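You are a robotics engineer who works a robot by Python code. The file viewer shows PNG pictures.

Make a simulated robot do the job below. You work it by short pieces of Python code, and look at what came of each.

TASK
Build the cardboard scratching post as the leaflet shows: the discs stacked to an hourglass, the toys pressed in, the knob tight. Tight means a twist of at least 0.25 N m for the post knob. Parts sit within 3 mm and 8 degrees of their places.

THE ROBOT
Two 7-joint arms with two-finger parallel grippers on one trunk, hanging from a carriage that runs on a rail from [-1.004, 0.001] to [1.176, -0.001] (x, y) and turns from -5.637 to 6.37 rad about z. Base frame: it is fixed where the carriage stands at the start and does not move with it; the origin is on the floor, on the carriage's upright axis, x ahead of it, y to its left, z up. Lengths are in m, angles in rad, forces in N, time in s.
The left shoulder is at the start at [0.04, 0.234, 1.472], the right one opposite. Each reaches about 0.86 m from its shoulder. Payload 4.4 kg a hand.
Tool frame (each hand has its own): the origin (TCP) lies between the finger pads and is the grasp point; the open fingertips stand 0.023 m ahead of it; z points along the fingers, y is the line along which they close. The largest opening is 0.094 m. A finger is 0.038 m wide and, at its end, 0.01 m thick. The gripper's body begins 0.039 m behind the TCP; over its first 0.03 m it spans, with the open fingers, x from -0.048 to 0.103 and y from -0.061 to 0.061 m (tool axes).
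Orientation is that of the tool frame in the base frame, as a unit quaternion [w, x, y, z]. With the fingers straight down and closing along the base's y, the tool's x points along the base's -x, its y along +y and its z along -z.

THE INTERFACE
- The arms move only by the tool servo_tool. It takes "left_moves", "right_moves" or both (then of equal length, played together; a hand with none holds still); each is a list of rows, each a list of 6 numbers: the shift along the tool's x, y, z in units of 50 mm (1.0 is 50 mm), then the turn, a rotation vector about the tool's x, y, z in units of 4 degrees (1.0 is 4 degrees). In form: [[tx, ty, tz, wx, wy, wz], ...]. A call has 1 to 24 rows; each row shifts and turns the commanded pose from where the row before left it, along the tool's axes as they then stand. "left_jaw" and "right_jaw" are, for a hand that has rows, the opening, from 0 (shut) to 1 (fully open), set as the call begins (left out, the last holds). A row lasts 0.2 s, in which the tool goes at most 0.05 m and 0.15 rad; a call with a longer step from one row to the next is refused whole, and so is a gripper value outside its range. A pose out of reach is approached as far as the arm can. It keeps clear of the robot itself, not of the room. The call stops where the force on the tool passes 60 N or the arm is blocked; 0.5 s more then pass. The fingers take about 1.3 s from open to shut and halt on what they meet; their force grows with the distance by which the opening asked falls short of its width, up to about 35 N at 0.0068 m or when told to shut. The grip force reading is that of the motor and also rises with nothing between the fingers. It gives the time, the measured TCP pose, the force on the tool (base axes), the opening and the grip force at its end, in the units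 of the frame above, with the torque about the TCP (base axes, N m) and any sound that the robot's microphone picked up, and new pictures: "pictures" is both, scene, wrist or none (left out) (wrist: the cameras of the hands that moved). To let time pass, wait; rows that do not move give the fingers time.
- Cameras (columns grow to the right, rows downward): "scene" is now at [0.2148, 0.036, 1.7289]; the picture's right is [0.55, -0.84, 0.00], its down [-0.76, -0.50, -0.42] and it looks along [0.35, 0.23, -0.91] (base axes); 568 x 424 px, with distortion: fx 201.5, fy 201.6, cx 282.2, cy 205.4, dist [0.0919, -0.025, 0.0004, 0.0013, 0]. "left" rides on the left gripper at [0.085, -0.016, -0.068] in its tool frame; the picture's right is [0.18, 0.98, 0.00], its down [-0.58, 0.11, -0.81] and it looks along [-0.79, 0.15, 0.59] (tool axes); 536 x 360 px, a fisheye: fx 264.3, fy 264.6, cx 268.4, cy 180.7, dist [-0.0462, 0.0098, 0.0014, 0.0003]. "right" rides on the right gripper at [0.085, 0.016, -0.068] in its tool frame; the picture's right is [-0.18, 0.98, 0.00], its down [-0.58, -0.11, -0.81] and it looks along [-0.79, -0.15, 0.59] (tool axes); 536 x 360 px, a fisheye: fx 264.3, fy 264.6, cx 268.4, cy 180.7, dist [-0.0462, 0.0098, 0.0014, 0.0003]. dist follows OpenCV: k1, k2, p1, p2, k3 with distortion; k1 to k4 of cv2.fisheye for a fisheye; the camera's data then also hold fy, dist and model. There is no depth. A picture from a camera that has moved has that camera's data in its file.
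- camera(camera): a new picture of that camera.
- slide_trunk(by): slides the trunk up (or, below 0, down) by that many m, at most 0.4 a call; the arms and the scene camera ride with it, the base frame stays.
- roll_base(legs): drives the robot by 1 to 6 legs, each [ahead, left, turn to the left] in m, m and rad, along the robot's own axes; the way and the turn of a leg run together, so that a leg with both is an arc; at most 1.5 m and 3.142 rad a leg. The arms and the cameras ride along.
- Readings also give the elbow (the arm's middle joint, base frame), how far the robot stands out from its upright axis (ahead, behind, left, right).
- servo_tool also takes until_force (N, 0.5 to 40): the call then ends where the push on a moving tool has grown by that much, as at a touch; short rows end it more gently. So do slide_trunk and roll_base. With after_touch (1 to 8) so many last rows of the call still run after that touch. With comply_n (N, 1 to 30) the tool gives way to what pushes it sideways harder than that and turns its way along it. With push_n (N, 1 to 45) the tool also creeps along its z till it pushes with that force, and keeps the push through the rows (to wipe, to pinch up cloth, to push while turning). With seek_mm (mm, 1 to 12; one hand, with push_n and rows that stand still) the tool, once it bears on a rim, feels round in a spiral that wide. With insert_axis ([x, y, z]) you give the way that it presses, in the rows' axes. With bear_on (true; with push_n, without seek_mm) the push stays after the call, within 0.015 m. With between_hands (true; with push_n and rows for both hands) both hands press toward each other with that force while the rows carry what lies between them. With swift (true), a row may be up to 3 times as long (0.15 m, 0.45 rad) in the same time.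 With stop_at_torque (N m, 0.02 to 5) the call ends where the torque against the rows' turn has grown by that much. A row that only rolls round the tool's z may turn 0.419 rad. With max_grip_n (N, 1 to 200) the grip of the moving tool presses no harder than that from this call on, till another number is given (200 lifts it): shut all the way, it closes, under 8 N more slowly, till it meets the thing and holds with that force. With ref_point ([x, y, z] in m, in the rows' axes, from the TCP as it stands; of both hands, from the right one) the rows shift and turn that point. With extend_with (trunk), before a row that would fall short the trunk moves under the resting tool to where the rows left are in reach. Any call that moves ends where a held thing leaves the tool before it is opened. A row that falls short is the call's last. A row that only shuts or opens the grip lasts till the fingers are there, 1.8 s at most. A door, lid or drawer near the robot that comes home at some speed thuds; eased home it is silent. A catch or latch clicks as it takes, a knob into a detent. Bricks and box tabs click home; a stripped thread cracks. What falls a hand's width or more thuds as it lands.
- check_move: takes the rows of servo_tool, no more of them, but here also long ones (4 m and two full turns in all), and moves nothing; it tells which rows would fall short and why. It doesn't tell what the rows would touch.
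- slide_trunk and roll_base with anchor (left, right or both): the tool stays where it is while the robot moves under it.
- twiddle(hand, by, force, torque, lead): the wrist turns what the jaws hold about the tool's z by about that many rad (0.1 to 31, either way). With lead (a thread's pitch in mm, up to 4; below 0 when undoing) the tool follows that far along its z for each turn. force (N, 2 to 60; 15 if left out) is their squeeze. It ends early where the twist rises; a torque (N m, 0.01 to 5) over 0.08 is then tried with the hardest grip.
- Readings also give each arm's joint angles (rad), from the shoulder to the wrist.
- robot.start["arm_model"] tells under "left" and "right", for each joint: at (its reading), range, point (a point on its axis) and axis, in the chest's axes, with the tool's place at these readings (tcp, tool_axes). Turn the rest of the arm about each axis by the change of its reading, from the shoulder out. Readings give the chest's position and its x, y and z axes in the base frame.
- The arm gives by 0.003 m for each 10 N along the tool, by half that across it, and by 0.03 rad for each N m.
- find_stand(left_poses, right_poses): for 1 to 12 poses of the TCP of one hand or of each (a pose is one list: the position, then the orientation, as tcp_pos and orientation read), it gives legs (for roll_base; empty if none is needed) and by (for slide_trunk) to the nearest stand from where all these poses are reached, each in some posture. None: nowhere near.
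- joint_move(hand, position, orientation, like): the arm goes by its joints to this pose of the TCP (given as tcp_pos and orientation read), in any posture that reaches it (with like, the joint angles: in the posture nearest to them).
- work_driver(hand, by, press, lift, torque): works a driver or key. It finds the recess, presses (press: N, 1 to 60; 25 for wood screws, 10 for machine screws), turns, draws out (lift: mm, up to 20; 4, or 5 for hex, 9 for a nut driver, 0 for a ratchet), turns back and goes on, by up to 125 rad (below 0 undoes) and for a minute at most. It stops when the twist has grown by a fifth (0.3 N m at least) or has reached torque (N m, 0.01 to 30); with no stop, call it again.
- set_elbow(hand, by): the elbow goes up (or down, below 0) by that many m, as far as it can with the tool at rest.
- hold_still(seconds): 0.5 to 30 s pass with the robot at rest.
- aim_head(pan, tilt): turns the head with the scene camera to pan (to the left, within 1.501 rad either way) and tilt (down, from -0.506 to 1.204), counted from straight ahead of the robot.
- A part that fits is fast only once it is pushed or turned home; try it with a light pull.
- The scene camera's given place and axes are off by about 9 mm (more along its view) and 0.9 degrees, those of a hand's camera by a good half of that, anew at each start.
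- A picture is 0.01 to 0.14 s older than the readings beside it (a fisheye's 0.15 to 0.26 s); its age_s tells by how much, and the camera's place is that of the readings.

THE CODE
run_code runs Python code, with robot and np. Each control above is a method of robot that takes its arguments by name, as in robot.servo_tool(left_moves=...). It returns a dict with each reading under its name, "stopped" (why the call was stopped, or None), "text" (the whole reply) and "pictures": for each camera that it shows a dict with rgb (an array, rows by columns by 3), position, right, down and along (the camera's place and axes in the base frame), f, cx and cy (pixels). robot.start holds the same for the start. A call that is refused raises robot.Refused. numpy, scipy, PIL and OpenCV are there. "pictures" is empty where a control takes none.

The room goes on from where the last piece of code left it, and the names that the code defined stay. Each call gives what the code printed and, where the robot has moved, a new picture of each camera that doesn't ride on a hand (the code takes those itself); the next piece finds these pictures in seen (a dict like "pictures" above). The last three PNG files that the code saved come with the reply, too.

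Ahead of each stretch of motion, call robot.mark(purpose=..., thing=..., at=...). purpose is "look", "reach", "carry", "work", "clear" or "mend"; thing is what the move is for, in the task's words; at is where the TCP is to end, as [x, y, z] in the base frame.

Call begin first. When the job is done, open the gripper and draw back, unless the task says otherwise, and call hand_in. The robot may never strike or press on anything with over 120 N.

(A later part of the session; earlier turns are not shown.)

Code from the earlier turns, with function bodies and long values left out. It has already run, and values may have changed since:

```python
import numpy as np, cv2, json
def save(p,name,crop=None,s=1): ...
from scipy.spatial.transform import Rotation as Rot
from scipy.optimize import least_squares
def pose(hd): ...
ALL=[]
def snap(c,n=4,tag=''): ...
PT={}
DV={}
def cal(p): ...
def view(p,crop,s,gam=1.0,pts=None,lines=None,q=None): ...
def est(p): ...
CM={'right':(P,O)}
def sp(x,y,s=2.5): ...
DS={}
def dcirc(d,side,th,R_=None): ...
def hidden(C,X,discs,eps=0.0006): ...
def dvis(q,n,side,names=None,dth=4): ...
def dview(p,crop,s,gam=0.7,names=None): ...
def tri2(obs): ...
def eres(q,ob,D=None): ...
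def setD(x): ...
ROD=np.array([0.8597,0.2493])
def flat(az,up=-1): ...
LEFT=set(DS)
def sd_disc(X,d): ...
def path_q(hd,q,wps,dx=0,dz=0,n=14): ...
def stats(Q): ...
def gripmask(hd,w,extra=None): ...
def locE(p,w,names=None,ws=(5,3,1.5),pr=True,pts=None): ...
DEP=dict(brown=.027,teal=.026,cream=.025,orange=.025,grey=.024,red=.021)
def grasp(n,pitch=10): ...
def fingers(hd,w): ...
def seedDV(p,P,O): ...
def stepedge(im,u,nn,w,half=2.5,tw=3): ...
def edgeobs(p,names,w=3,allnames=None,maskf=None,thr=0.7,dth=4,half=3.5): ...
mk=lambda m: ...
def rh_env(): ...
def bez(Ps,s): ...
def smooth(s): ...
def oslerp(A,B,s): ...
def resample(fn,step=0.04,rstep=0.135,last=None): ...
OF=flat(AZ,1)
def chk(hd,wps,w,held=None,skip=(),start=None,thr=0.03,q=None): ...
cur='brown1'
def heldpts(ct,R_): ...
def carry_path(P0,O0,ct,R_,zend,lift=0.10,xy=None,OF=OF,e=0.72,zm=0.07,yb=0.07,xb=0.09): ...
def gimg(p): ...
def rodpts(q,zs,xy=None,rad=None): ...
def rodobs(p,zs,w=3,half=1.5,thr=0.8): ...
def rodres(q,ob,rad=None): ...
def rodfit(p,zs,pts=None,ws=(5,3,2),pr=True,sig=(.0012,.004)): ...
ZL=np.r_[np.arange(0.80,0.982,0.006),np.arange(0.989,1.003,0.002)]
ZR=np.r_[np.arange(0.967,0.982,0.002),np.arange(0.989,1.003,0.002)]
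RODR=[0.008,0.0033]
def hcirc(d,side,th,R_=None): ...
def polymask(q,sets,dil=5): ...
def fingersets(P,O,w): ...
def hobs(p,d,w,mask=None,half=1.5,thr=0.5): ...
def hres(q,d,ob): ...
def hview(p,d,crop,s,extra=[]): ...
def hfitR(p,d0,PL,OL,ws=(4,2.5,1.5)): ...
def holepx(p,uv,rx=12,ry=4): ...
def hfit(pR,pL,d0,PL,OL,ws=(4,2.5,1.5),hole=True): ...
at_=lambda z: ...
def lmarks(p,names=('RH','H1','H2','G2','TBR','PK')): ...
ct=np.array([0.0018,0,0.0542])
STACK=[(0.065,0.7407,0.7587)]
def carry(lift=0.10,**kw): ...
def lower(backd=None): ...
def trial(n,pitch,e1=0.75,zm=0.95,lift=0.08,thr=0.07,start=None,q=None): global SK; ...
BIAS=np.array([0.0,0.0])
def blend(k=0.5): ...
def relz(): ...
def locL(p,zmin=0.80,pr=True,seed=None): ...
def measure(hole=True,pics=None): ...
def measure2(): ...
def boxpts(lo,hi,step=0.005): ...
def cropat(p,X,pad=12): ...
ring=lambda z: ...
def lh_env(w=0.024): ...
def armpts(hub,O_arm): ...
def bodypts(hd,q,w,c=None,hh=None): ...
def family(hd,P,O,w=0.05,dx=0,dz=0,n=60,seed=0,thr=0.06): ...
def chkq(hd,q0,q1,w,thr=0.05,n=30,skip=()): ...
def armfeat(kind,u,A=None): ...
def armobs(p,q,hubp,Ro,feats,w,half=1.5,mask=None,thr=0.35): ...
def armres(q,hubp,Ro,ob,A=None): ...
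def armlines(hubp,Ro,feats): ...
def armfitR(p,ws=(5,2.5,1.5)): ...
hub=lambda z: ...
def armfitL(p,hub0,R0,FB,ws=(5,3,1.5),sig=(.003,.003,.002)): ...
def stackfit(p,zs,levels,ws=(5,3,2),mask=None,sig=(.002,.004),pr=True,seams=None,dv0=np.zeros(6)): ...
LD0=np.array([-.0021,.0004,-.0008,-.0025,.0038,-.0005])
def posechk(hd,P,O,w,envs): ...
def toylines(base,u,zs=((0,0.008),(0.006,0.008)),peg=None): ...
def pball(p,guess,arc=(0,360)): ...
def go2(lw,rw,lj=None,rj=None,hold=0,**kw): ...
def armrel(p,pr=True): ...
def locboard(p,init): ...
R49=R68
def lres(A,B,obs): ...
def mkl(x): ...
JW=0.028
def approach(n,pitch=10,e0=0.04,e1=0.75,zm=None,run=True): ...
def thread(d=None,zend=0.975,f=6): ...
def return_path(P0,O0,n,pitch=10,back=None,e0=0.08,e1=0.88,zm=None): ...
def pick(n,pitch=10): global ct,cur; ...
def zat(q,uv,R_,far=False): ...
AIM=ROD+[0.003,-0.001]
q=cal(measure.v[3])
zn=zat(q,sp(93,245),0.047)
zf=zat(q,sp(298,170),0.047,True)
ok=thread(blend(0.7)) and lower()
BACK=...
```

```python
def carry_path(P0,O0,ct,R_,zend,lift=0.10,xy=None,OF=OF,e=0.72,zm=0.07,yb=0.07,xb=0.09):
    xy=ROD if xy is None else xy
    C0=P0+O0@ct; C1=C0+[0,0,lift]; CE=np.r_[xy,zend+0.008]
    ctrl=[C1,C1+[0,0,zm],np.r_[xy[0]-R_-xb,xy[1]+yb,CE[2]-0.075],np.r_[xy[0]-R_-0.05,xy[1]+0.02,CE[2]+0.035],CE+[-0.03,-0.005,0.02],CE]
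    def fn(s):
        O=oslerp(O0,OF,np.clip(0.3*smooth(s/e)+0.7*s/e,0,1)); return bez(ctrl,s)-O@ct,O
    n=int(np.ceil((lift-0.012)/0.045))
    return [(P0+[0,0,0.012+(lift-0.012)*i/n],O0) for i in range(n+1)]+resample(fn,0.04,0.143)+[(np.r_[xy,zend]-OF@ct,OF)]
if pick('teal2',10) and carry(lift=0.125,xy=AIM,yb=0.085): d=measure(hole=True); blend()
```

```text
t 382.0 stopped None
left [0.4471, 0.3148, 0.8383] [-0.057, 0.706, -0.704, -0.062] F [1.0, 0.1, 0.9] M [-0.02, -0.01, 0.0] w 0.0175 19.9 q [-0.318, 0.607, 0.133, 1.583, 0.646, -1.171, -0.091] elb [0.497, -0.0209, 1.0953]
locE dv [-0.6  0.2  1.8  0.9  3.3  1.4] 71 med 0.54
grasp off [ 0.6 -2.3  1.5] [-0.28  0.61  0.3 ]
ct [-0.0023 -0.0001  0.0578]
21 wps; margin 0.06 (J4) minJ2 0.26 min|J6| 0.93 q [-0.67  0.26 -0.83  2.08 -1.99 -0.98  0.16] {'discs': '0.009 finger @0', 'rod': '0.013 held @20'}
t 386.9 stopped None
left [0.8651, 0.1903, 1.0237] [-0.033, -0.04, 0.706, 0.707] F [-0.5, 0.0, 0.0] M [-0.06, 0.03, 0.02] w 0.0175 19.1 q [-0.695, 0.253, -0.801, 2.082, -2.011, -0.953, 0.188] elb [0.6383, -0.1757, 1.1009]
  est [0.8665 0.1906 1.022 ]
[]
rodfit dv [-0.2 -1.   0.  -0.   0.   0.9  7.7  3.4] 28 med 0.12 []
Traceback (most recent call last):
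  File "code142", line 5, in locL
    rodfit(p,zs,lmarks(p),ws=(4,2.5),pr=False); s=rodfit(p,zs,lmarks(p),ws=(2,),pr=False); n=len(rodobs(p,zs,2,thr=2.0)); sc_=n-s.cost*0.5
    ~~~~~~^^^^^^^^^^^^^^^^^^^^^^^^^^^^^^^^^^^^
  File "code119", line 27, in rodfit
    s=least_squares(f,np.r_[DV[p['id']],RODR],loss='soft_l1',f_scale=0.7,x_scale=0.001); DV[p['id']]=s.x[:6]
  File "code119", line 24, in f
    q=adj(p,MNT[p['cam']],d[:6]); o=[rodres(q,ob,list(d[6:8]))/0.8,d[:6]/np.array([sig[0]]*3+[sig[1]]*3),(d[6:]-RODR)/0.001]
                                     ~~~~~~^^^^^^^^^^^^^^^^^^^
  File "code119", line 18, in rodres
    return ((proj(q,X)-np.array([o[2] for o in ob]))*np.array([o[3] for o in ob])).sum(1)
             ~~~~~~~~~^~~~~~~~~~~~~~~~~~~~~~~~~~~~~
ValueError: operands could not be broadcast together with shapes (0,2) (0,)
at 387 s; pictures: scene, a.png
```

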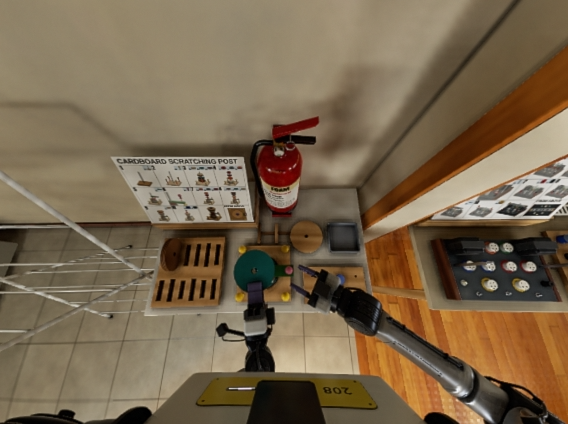

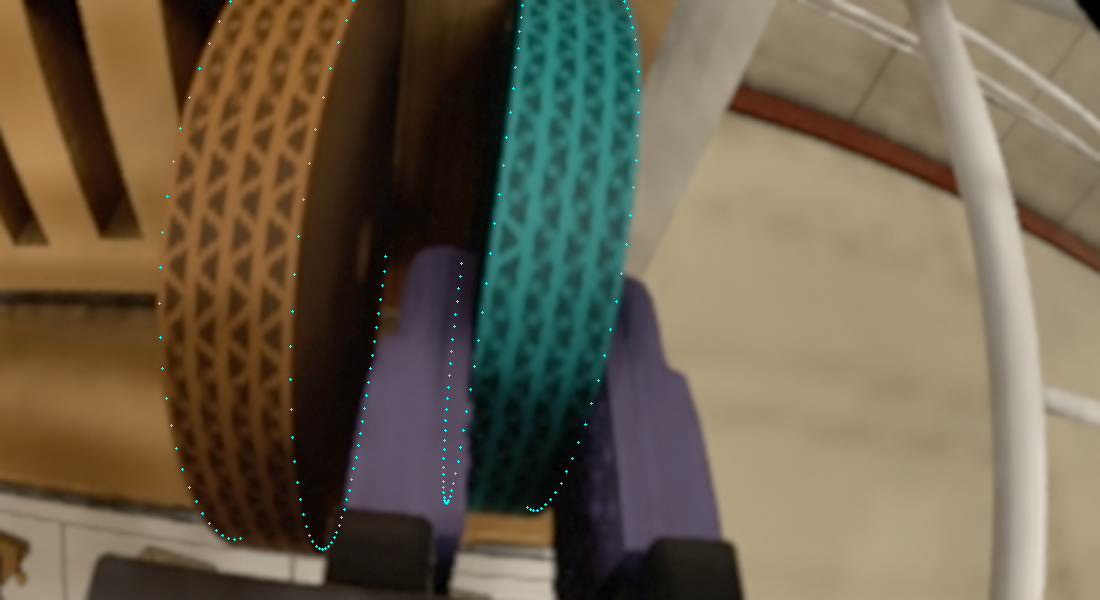

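```python
lmarks.__defaults__=(('H1','H2'),)
d=measure(True,(ALL[-2],ALL[-1])); blend()
```

```text
rodfit dv [-0.2 -1.   0.  -0.   0.   0.9  7.7  3.4] 28 med 0.12 []
Traceback (most recent call last):
  File "code142", line 5, in locL
    rodfit(p,zs,lmarks(p),ws=(4,2.5),pr=False); s=rodfit(p,zs,lmarks(p),ws=(2,),pr=False); n=len(rodobs(p,zs,2,thr=2.0)); sc_=n-s.cost*0.5
    ~~~~~~^^^^^^^^^^^^^^^^^^^^^^^^^^^^^^^^^^^^
  File "code119", line 27, in rodfit
    s=least_squares(f,np.r_[DV[p['id']],RODR],loss='soft_l1',f_scale=0.7,x_scale=0.001); DV[p['id']]=s.x[:6]
  File "code119", line 24, in f
    q=adj(p,MNT[p['cam']],d[:6]); o=[rodres(q,ob,list(d[6:8]))/0.8,d[:6]/np.array([sig[0]]*3+[sig[1]]*3),(d[6:]-RODR)/0.001]
                                     ~~~~~~^^^^^^^^^^^^^^^^^^^
  File "code119", line 18, in rodres
    return ((proj(q,X)-np.array([o[2] for o in ob]))*np.array([o[3] for o in ob])).sum(1)
             ~~~~~~~~~^~~~~~~~~~~~~~~~~~~~~~~~~~~~~
ValueError: operands could not be broadcast together with shapes (0,2) (0,)
at 387 s; pictures: none, as the robot has not moved
```

```python
pL,pR=ALL[-2],ALL[-1]; DV[pL['id']]=LD0.copy(); print(pL['cam'],lmarks(pL),CM['left'][0],STACK[-1],len(rodobs(pL,[z for z in ZL if 0.96<z<0.996],4)))
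save(view(pL,(0,0,536,360),2.2,0.8,pts={k:PT[k] for k in('H1','H2','W','KN')},lines=[rodpts(cal(pL),ZL)]),'a.png'); save(view(pR,(220,0,440,130),5,0.8,lines=[rodpts(cal(pR),ZR)]),'b.png')
```

```text
left {'H1': array([ 31.9471, 228.3291]), 'H2': array([ 50.6088, 249.8485])} [0.8665 0.1906 1.022 ] (np.float64(0.053), 0.9127, 0.9307) 16
at 387 s; pictures: a.png, b.png
```

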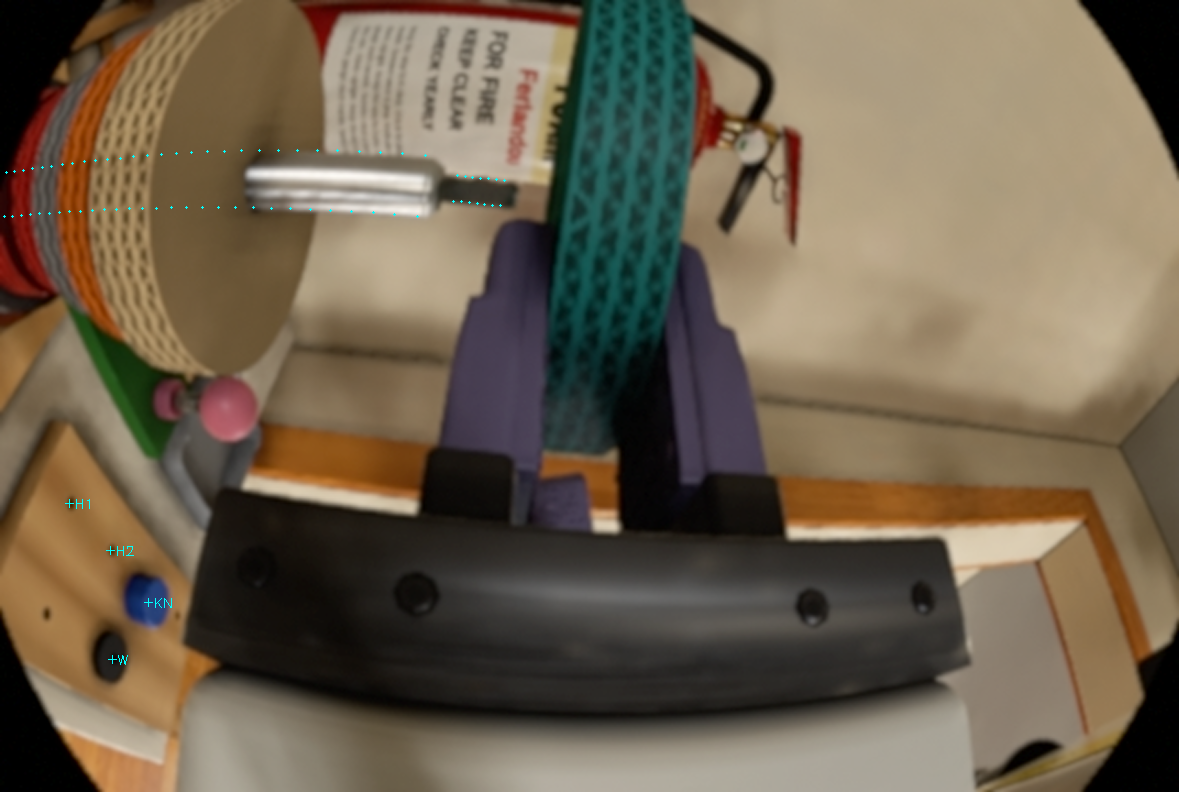

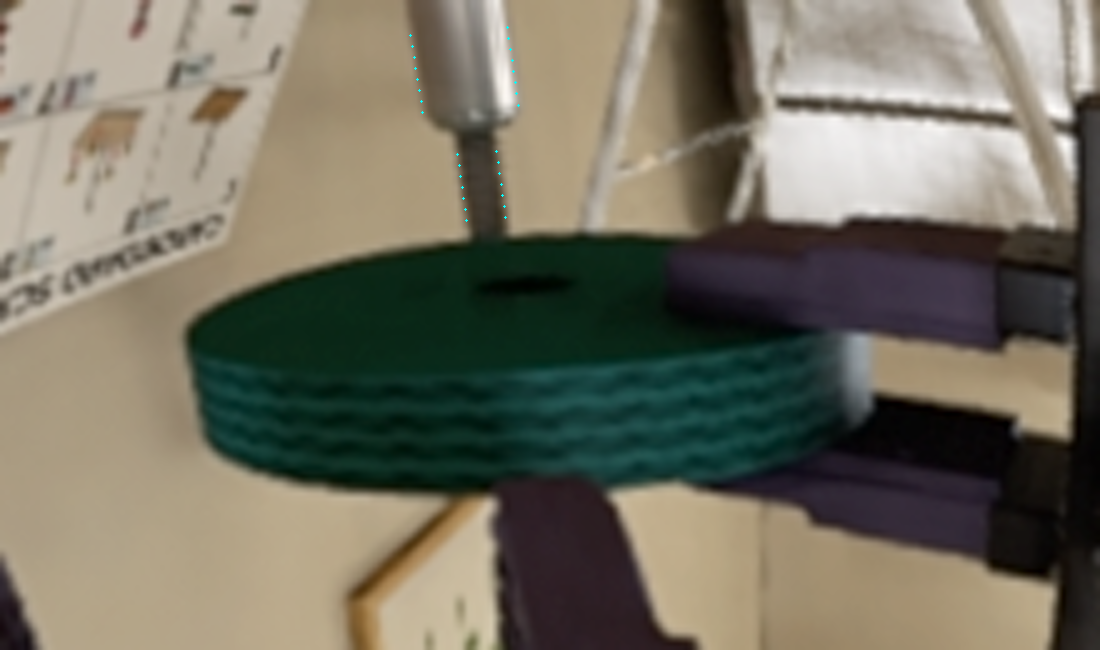

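```python
import inspect, dis
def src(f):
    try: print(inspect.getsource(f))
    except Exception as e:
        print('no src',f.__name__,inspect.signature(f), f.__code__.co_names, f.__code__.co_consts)
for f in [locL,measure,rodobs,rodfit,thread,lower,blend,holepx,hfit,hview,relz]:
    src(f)
print(STACK,ROD,AIM,LEFT,cur)
```

```text
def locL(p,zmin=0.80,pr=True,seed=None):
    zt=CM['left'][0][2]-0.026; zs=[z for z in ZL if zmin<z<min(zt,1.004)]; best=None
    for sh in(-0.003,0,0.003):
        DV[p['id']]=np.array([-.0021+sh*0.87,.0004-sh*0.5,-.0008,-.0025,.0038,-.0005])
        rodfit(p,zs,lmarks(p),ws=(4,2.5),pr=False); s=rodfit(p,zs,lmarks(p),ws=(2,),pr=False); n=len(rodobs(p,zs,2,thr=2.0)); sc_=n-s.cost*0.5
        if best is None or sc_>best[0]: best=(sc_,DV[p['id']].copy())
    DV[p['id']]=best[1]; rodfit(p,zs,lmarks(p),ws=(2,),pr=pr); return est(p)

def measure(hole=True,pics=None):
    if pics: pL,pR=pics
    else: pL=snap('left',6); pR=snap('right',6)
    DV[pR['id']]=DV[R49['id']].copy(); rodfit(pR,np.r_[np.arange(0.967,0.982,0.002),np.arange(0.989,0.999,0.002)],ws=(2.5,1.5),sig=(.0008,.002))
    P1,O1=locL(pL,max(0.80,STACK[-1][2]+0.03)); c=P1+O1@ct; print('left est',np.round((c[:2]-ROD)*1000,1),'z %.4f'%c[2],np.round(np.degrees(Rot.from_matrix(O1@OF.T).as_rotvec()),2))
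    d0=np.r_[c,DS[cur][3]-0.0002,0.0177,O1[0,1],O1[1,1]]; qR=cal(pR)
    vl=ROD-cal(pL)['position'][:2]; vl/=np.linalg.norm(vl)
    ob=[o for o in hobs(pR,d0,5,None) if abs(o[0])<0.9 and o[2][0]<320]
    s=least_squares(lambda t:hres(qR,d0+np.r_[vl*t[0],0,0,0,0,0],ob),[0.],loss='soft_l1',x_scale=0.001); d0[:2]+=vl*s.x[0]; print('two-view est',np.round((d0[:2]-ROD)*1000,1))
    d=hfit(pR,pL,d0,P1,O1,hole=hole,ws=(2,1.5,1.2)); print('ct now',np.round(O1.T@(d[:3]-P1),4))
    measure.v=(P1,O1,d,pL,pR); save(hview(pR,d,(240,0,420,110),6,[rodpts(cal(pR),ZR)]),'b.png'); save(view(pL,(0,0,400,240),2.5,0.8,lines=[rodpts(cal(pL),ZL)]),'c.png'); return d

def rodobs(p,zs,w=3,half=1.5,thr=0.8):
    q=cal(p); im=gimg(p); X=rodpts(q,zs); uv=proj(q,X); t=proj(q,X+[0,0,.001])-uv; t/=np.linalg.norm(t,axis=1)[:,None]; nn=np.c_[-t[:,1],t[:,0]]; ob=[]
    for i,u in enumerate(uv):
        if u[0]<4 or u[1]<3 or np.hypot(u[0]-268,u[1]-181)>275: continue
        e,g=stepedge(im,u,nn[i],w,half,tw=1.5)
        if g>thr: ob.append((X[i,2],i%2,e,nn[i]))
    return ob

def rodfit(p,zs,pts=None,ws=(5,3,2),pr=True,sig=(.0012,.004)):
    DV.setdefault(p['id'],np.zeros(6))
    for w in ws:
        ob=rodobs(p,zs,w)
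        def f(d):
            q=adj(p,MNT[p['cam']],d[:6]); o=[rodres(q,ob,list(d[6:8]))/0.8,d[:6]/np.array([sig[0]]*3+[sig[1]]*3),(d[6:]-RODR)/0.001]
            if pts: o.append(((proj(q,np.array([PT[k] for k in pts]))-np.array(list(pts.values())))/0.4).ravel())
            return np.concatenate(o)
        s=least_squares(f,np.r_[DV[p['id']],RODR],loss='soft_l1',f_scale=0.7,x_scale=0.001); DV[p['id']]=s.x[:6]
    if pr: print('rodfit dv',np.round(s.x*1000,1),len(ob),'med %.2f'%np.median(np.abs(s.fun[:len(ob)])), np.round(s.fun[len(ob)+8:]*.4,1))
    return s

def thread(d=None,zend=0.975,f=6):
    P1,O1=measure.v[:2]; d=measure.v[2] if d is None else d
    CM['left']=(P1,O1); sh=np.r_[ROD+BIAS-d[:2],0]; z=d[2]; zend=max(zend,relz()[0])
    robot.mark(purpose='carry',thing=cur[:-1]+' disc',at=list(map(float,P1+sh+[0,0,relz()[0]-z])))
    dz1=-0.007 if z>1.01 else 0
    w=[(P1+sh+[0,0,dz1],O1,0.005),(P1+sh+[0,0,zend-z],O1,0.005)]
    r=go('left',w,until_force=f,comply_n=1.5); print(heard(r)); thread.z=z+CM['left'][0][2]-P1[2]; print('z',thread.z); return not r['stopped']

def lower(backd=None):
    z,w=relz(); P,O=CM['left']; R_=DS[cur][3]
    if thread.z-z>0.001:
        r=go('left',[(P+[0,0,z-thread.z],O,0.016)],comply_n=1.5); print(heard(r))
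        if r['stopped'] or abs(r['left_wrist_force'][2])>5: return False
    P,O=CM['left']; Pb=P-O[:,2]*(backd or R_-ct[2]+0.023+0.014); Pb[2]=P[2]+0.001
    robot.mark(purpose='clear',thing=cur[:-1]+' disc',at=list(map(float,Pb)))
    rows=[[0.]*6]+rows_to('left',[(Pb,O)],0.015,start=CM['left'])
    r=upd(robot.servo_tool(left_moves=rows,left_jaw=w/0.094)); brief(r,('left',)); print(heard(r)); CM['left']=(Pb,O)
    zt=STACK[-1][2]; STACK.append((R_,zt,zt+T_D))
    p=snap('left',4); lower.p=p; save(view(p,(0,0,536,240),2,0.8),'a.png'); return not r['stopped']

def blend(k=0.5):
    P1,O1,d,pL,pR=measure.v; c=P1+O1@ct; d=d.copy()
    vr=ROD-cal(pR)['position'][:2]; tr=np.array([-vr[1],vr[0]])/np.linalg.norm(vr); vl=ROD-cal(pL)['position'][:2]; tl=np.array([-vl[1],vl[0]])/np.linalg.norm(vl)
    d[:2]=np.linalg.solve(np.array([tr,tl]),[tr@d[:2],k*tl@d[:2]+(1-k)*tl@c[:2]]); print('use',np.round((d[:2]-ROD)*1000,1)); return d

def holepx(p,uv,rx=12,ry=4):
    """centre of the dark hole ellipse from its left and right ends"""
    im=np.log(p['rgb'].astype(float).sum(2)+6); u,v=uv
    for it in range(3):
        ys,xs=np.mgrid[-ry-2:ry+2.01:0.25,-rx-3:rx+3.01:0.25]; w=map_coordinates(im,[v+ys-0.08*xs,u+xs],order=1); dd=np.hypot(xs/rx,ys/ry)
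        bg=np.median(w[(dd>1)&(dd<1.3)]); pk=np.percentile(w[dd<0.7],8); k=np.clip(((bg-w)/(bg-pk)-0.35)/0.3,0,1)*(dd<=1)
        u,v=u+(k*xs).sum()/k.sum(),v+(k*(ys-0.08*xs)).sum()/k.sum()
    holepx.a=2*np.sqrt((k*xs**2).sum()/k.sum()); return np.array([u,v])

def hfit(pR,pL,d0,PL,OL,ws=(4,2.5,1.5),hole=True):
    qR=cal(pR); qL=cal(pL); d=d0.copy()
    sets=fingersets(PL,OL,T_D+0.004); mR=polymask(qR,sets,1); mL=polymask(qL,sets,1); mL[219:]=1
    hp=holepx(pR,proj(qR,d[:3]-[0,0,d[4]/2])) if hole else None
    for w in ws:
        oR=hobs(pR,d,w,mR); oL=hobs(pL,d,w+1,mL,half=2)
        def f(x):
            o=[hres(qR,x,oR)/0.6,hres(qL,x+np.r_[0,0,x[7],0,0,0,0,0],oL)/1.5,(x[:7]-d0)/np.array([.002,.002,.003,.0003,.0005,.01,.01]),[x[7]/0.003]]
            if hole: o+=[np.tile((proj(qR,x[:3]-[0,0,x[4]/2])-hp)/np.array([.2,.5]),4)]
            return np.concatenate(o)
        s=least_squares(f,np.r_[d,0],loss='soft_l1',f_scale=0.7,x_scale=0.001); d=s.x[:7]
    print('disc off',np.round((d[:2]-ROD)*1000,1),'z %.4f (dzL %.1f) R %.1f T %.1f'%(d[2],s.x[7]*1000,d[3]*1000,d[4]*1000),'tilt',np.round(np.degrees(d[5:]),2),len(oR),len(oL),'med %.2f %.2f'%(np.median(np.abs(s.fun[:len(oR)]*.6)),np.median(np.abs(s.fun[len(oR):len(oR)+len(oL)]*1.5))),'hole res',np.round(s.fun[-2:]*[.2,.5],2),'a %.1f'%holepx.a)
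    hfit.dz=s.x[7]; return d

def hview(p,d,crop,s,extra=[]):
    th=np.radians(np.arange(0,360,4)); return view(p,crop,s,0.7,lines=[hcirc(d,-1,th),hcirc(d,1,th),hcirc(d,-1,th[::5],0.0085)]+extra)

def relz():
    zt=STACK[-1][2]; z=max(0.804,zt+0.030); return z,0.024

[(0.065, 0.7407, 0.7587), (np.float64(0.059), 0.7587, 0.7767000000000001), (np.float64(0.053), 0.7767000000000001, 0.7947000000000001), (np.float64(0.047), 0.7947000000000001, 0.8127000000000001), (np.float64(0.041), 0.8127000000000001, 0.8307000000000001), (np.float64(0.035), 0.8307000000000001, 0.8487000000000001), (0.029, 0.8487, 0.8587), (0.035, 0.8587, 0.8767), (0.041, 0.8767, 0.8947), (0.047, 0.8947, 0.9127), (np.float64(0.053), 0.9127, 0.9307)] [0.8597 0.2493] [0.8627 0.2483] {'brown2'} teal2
at 387 s; pictures: none, as the robot has not moved
```

```python
print(ZL,ZR,LD0,BIAS,RODR)
pL=snap('left',6); pR=snap('right',6)
def locL(p,zmin=0.80,pr=True,seed=None):
    zt=CM['left'][0][2]-0.026; zs=[z for z in np.r_[np.arange(0.80,0.982,0.002),np.arange(0.989,1.0,0.002)] if zmin<z<min(zt,1.004)]; best=None
    for sh in(0,-0.0015,0.0015):
        DV[p['id']]=np.array([-.0021+sh*0.87,.0004-sh*0.5,-.0008,-.0025,.0038,-.0005])
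        try:
            rodfit(p,zs,lmarks(p),ws=(4,2.5),pr=False); s=rodfit(p,zs,lmarks(p),ws=(2,),pr=False); n=len(rodobs(p,zs,2,thr=2.0)); sc_=n-s.cost*0.5
        except Exception as e:
            print('seed',sh,'fail',e); continue
        print(sh,n,s.cost,np.round(DV[p['id']]*1000,1))
        if best is None or sc_>best[0]: best=(sc_,DV[p['id']].copy())
    DV[p['id']]=best[1]; rodfit(p,zs,lmarks(p),ws=(2,),pr=pr); return est(p)
P1,O1=locL(pL,STACK[-1][2]+0.008)
print(P1,P1+O1@ct)
save(view(pL,(0,0,400,240),2.5,0.8,lines=[rodpts(cal(pL),ZL)]),'c.png')
DV[pR['id']]=DV[R49['id']].copy(); rodfit(pR,np.r_[np.arange(0.967,0.982,0.002),np.arange(0.989,0.999,0.002)],ws=(2.5,1.5),sig=(.0008,.002))
c=P1+O1@ct
d0=np.r_[c,DS[cur][3]-0.0002,0.0177,O1[0,1],O1[1,1]]
save(hview(pR,d0,(220,0,440,120),5,[rodpts(cal(pR),ZR)]),'b.png')
save(view(pR,(220,0,440,120),5,0.7),'a.png')
```

```text
[0.8   0.806 0.812 0.818 0.824 0.83  0.836 0.842 0.848 0.854 0.86  0.866 0.872 0.878 0.884 0.89  0.896 0.902 0.908 0.914 0.92  0.926 0.932 0.938 0.944 0.95
 0.956 0.962 0.968 0.974 0.98  0.989 0.991 0.993 0.995 0.997 0.999 1.001] [0.967 0.969 0.971 0.973 0.975 0.977 0.979 0.981 0.989 0.991 0.993 0.995 0.997 0.999 1.001] [-0.0021  0.0004 -0.0008 -0.0025  0.0038 -0.0005] [0. 0.] [0.008, 0.0033]
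0 46 6.138866338724295 [-2.7 -0.3 -0.7 -3.1  6.5 -0. ]
-0.0015 46 6.122495659856411 [-2.7 -0.3 -0.7 -3.1  6.6 -0. ]
0.0015 46 6.1822087186664065 [-2.7 -0.3 -0.7 -3.1  6.5 -0. ]
rodfit dv [-2.7 -0.3 -0.7 -3.1  6.5 -0.   7.8  3.4] 49 med 0.30 [-0.1  0.2 -0.  -0.1]
[0.8635 0.1892 1.0224] [0.8598 0.2469 1.0222]
rodfit dv [-0.2 -1.   0.  -0.   0.   0.9  7.7  3.4] 28 med 0.11 []
at 387 s; pictures: c.png, b.png, a.png
```

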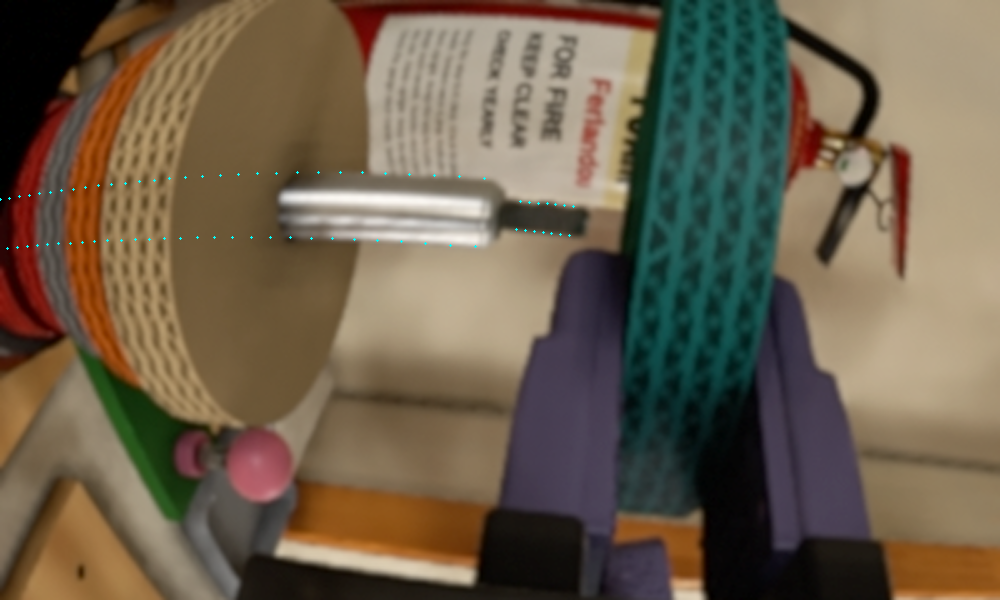

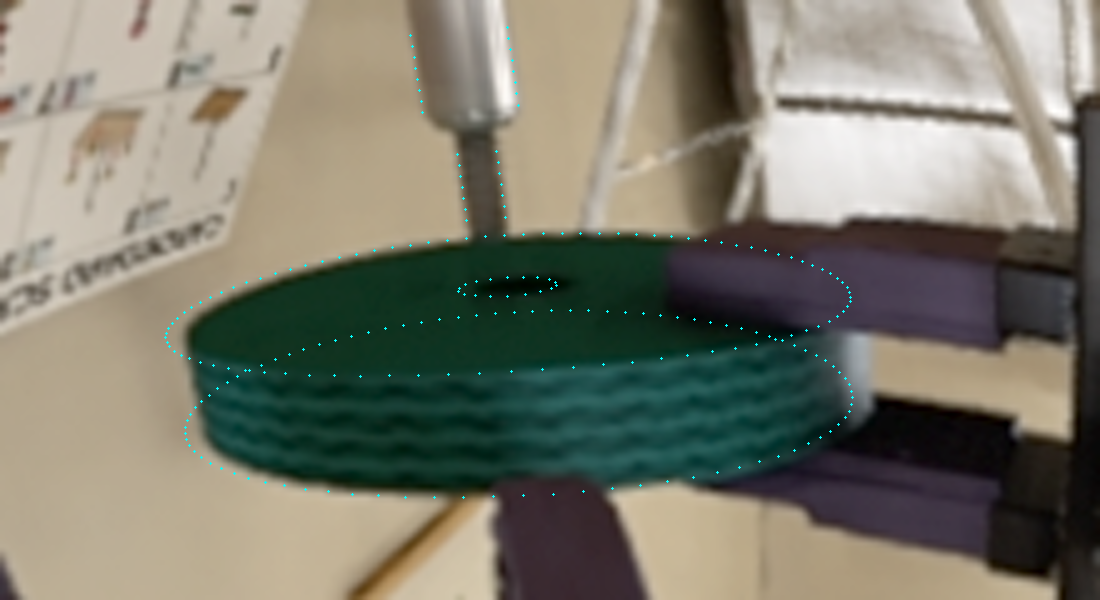

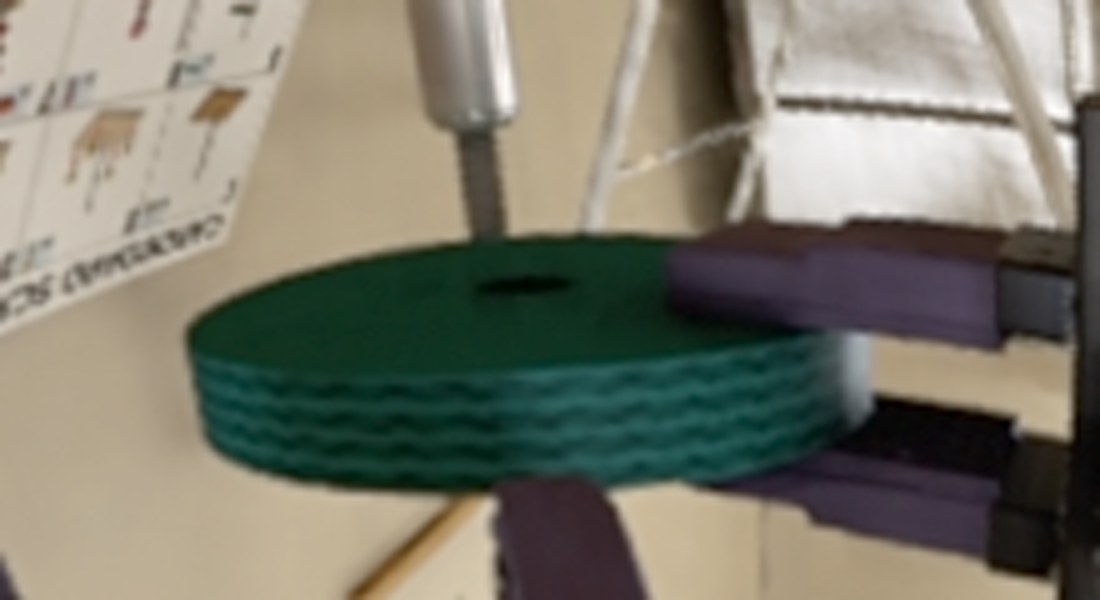

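```python
def measure(hole=True,pics=None):
    if pics: pL,pR=pics
    else: pL=snap('left',6); pR=snap('right',6)
    DV[pR['id']]=DV[R49['id']].copy(); rodfit(pR,np.r_[np.arange(0.967,0.982,0.002),np.arange(0.989,0.999,0.002)],ws=(2.5,1.5),sig=(.0008,.002))
    P1,O1=locL(pL,max(0.80,STACK[-1][2]+0.008)); c=P1+O1@ct; print('left est',np.round((c[:2]-ROD)*1000,1),'z %.4f'%c[2],np.round(np.degrees(Rot.from_matrix(O1@OF.T).as_rotvec()),2))
    d0=np.r_[c,DS[cur][3]-0.0002,0.0177,O1[0,1],O1[1,1]]; qR=cal(pR)
    vl=ROD-cal(pL)['position'][:2]; vl/=np.linalg.norm(vl)
    for w in (7,4):
        ob=[o for o in hobs(pR,d0,w,None) if abs(o[0])<0.9 and o[2][0]<320]
        s=least_squares(lambda t:hres(qR,d0+np.r_[vl*t[0],0,0,0,0,0],ob),[0.],loss='soft_l1',x_scale=0.001); d0[:2]+=vl*s.x[0]; print('two-view est',np.round((d0[:2]-ROD)*1000,1))
    d=hfit(pR,pL,d0,P1,O1,hole=hole,ws=(2,1.5,1.2)); print('ct now',np.round(O1.T@(d[:3]-P1),4))
    measure.v=(P1,O1,d,pL,pR); save(hview(pR,d,(240,0,420,110),6,[rodpts(cal(pR),ZR)]),'b.png'); save(hview(pL,d,(0,0,400,240),2.5,[rodpts(cal(pL),ZL)]),'c.png'); return d
d=measure(True,(pL,pR)); blend()
```

```text
rodfit dv [-0.2 -1.   0.  -0.   0.   0.9  7.7  3.4] 28 med 0.11 []
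0 46 6.138866338724295 [-2.7 -0.3 -0.7 -3.1  6.5 -0. ]
-0.0015 46 6.122495659856411 [-2.7 -0.3 -0.7 -3.1  6.6 -0. ]
0.0015 46 6.1822087186664065 [-2.7 -0.3 -0.7 -3.1  6.5 -0. ]
rodfit dv [-2.7 -0.3 -0.7 -3.1  6.5 -0.   7.8  3.4] 49 med 0.30 [-0.1  0.2 -0.  -0.1]
left est [ 0.1 -2.4] z 1.0222 [-0.14 -0.33 -0.07]
two-view est [-1.3 -5. ]
two-view est [-1.3 -5. ]
disc off [-1.  -5.3] z 1.0224 (dzL 0.1) R 58.8 T 17.8 tilt [-0.19 -0.24] 141 62 med 0.12 0.20 hole res [ 0.18 -0.03] a 9.4
ct now [-0.0009  0.0001  0.0551]
use [-1.2 -5.2]
at 387 s; pictures: b.png, c.png
```

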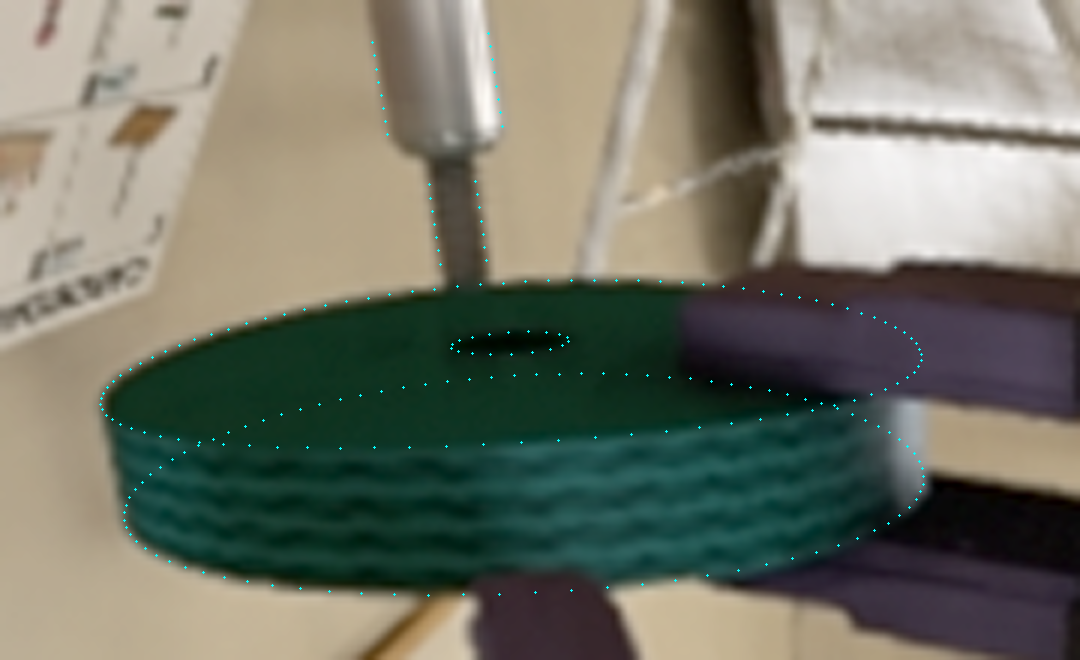

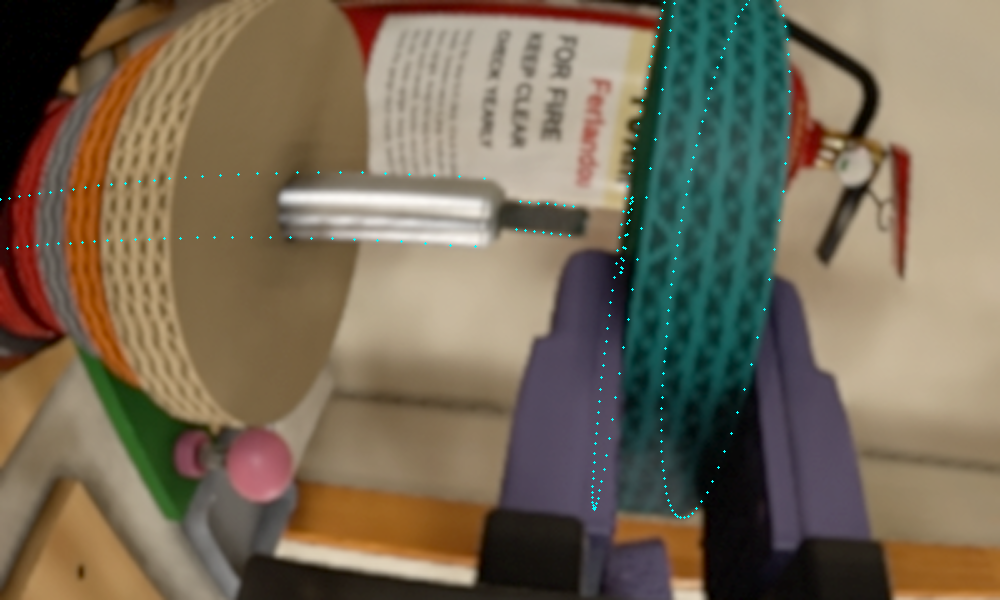

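```python
ok=thread(blend()) and lower(); print(ok, STACK[-1])
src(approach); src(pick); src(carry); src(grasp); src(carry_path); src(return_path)
```

```text
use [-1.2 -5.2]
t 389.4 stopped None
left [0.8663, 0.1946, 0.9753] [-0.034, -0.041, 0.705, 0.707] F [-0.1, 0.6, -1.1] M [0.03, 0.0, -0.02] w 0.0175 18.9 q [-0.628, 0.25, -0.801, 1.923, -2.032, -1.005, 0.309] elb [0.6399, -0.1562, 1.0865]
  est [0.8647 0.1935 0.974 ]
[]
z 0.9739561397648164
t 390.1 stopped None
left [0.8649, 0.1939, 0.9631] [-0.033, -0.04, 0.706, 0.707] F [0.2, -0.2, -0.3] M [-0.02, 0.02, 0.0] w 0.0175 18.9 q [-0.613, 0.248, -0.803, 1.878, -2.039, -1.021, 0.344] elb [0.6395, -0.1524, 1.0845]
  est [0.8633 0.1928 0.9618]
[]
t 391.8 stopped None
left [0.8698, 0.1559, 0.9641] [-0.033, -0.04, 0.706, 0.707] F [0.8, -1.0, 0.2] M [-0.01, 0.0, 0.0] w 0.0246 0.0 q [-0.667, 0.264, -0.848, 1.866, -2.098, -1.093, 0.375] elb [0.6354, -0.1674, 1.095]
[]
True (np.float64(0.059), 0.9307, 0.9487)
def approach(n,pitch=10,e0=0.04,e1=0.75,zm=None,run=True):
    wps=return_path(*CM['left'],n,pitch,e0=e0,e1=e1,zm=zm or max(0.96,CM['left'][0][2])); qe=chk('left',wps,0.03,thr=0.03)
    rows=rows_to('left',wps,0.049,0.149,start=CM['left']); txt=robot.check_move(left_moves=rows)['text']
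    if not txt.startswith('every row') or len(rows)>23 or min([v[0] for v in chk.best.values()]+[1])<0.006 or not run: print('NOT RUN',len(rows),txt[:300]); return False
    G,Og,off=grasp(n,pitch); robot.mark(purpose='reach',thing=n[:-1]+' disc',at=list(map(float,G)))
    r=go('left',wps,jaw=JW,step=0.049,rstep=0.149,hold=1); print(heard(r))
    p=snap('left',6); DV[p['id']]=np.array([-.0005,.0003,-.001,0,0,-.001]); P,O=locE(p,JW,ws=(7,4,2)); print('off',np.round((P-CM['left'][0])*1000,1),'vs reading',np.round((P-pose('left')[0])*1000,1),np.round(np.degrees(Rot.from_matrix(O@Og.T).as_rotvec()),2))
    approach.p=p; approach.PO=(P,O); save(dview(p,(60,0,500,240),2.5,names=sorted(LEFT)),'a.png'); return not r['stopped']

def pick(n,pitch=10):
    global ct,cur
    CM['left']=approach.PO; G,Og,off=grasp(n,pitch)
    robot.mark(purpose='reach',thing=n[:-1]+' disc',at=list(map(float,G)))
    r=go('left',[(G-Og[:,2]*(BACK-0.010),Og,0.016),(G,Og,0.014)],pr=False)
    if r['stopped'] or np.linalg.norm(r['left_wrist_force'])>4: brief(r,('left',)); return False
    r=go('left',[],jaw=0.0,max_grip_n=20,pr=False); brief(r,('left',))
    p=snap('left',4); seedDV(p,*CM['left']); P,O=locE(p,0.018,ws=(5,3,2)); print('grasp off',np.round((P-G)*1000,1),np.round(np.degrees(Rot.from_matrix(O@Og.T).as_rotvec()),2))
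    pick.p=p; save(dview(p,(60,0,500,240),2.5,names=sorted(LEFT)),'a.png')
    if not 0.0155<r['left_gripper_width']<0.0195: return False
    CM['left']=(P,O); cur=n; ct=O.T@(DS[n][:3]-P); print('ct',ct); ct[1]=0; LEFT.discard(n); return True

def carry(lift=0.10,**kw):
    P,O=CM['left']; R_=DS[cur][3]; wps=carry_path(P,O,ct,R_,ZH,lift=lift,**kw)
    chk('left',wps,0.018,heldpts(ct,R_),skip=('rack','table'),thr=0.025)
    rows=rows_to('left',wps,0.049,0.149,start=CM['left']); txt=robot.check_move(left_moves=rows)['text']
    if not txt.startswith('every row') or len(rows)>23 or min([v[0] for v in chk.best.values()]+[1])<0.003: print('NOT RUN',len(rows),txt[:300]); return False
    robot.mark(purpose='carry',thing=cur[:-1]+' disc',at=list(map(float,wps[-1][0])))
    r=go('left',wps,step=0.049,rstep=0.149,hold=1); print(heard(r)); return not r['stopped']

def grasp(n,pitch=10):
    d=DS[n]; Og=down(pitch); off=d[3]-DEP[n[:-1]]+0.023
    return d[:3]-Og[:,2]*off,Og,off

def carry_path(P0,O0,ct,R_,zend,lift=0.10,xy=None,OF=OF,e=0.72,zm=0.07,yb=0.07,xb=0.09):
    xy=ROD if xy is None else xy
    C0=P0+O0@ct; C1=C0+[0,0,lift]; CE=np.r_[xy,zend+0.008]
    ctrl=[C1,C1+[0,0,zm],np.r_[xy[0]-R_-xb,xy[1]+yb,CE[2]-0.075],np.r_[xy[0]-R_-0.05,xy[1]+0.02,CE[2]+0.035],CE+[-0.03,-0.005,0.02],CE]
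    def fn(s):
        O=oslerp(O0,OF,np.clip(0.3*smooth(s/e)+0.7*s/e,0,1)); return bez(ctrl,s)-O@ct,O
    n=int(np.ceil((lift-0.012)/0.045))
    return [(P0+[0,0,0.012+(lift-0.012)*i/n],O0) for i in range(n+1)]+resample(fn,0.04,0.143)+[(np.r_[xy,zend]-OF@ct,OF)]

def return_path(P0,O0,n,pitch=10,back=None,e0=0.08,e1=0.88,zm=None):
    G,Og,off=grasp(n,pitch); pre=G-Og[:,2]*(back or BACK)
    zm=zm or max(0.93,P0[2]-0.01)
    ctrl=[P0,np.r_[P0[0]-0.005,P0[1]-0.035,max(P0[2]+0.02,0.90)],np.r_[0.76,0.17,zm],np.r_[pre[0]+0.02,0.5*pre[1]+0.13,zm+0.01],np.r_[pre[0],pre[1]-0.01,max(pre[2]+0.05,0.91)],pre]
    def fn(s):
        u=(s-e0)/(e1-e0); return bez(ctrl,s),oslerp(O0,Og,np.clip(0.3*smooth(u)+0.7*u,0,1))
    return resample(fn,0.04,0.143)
at 392 s; pictures: scene, a.png
```

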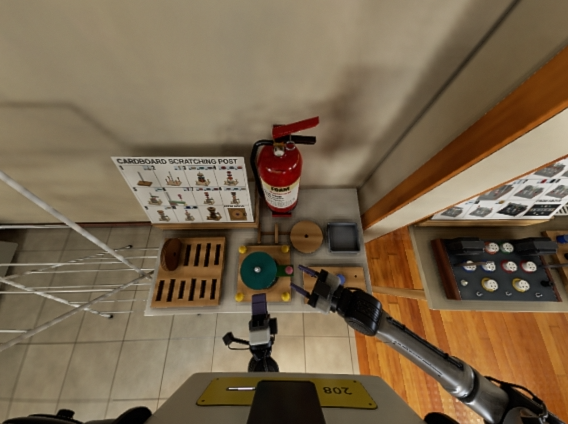

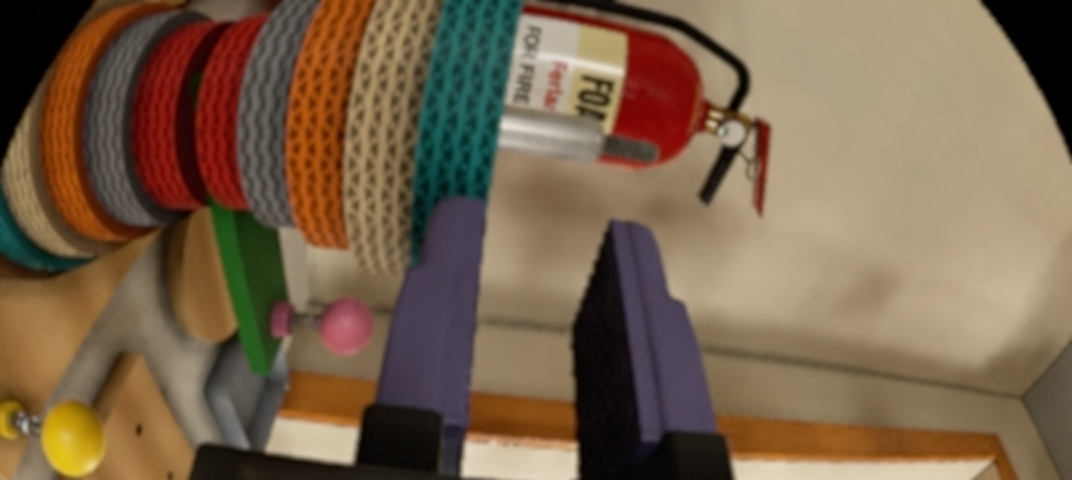

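```python
print(DS['brown2'],DEP,JW,BACK, CM['left'][0], pose('left')[0])
CM['left']=(pose('left')[0],OF)
BACK=0.043
approach('brown2',pitch=10,e1=0.72,zm=0.97,run=False)
```

```text
[0.4879 0.3249 0.7885 0.065  0.0182 0.     0.    ] {'brown': 0.027, 'teal': 0.026, 'cream': 0.025, 'orange': 0.025, 'grey': 0.024, 'red': 0.021} 0.028 0.05 [0.8673 0.1548 0.9628] [0.8698 0.1559 0.9641]
16 wps; margin 0.10 (J4) minJ2 0.25 min|J6| 1.01 q [-0.4   0.6   0.17  1.84  0.61 -1.32  0.03] {'stack': '0.017 finger @0', 'discs': '0.017 finger @15'}
NOT RUN 16 every row is in reach
at 392 s; pictures: scene
```

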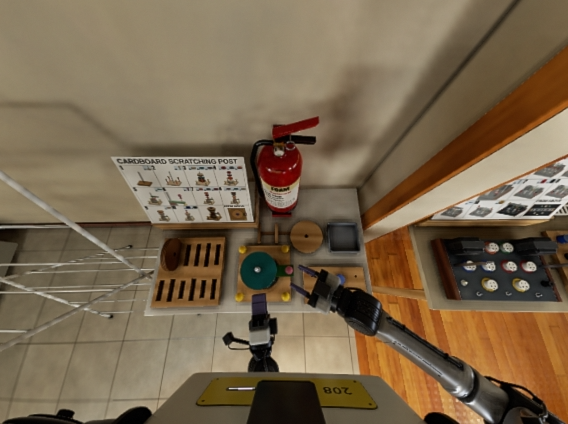

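```python
approach('brown2',pitch=10,e1=0.72,zm=0.97)
```

```text
16 wps; margin 0.10 (J4) minJ2 0.25 min|J6| 1.01 q [-0.4   0.6   0.17  1.84  0.61 -1.32  0.03] {'stack': '0.017 finger @0', 'discs': '0.017 finger @15'}
t 395.7 stopped None
left [0.4875, 0.3065, 0.8901] [0.066, -0.704, 0.705, 0.059] F [0.0, -0.2, 0.1] M [0.02, 0.03, 0.01] w 0.0285 0.0 q [-0.396, 0.607, 0.164, 1.834, 0.628, -1.306, 0.031] elb [0.4935, -0.0471, 1.1031]
  est [0.4879 0.3069 0.8909]
[]
locE dv [ -2.6  -2.3   3.8  -0.2  -3.2 -19.9] 71 med 0.44
off [ 0.  -4.3  2.8] vs reading [ 0.4 -3.9  3.7] [-0.03 -0.74 -1.18]
at 396 s; pictures: scene, a.png
```

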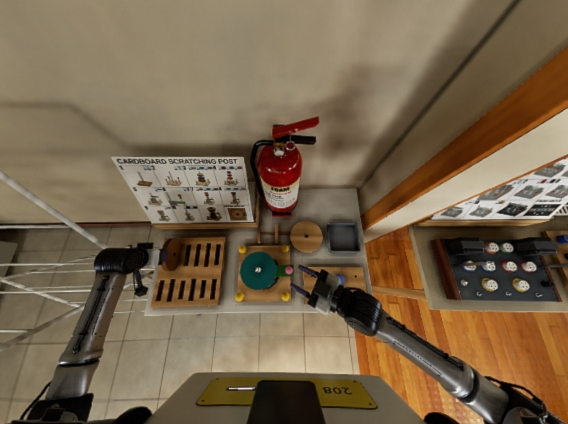

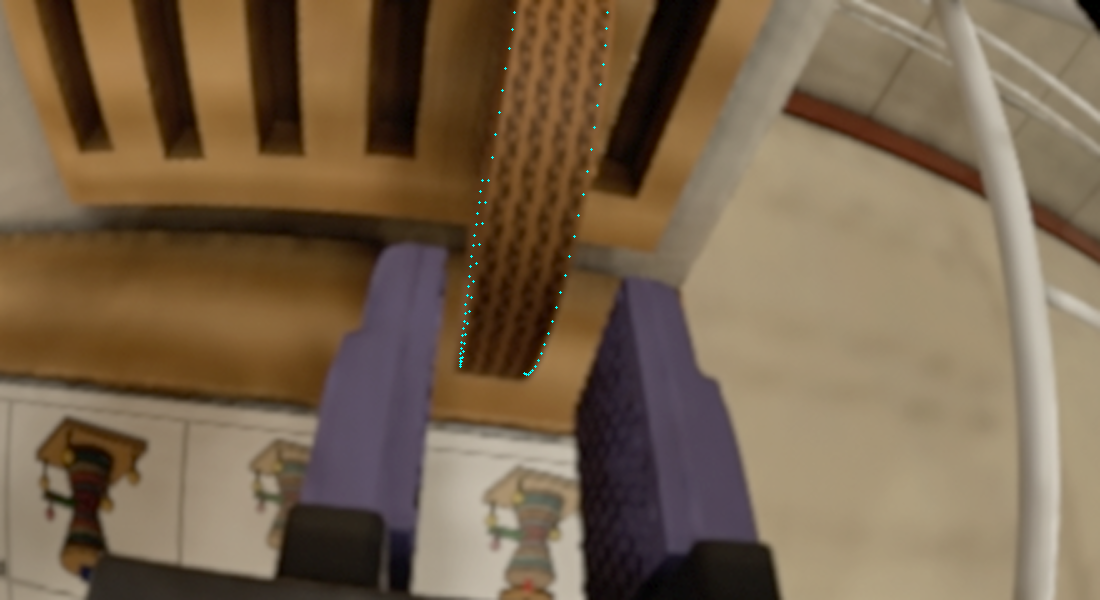

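```python
p=approach.p; dv=DV[p['id']].copy()
DV[p['id']]=np.array([-.0005,.0003,-.001,0,0,-.001]); print(est(p)[0], approach.PO[0], CM['left'][0])
save(dview(p,(160,0,400,200),4,names=['brown2']),'a.png')
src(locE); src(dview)
```

```text
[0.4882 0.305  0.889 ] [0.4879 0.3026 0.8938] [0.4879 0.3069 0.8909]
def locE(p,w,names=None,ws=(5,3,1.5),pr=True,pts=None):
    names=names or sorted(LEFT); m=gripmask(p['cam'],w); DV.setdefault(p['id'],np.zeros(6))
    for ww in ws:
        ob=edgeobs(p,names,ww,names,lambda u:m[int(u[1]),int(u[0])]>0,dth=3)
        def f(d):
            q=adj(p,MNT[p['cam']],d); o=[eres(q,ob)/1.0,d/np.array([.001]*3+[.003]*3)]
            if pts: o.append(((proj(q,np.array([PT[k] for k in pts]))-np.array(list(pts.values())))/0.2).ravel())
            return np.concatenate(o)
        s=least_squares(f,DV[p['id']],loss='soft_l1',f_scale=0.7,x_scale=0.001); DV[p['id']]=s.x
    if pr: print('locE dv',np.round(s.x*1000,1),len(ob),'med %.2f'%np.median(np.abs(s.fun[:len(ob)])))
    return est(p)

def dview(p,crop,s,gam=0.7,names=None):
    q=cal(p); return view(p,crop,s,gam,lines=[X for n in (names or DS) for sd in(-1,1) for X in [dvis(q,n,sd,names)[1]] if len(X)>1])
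at 396 s; pictures: a.png
```

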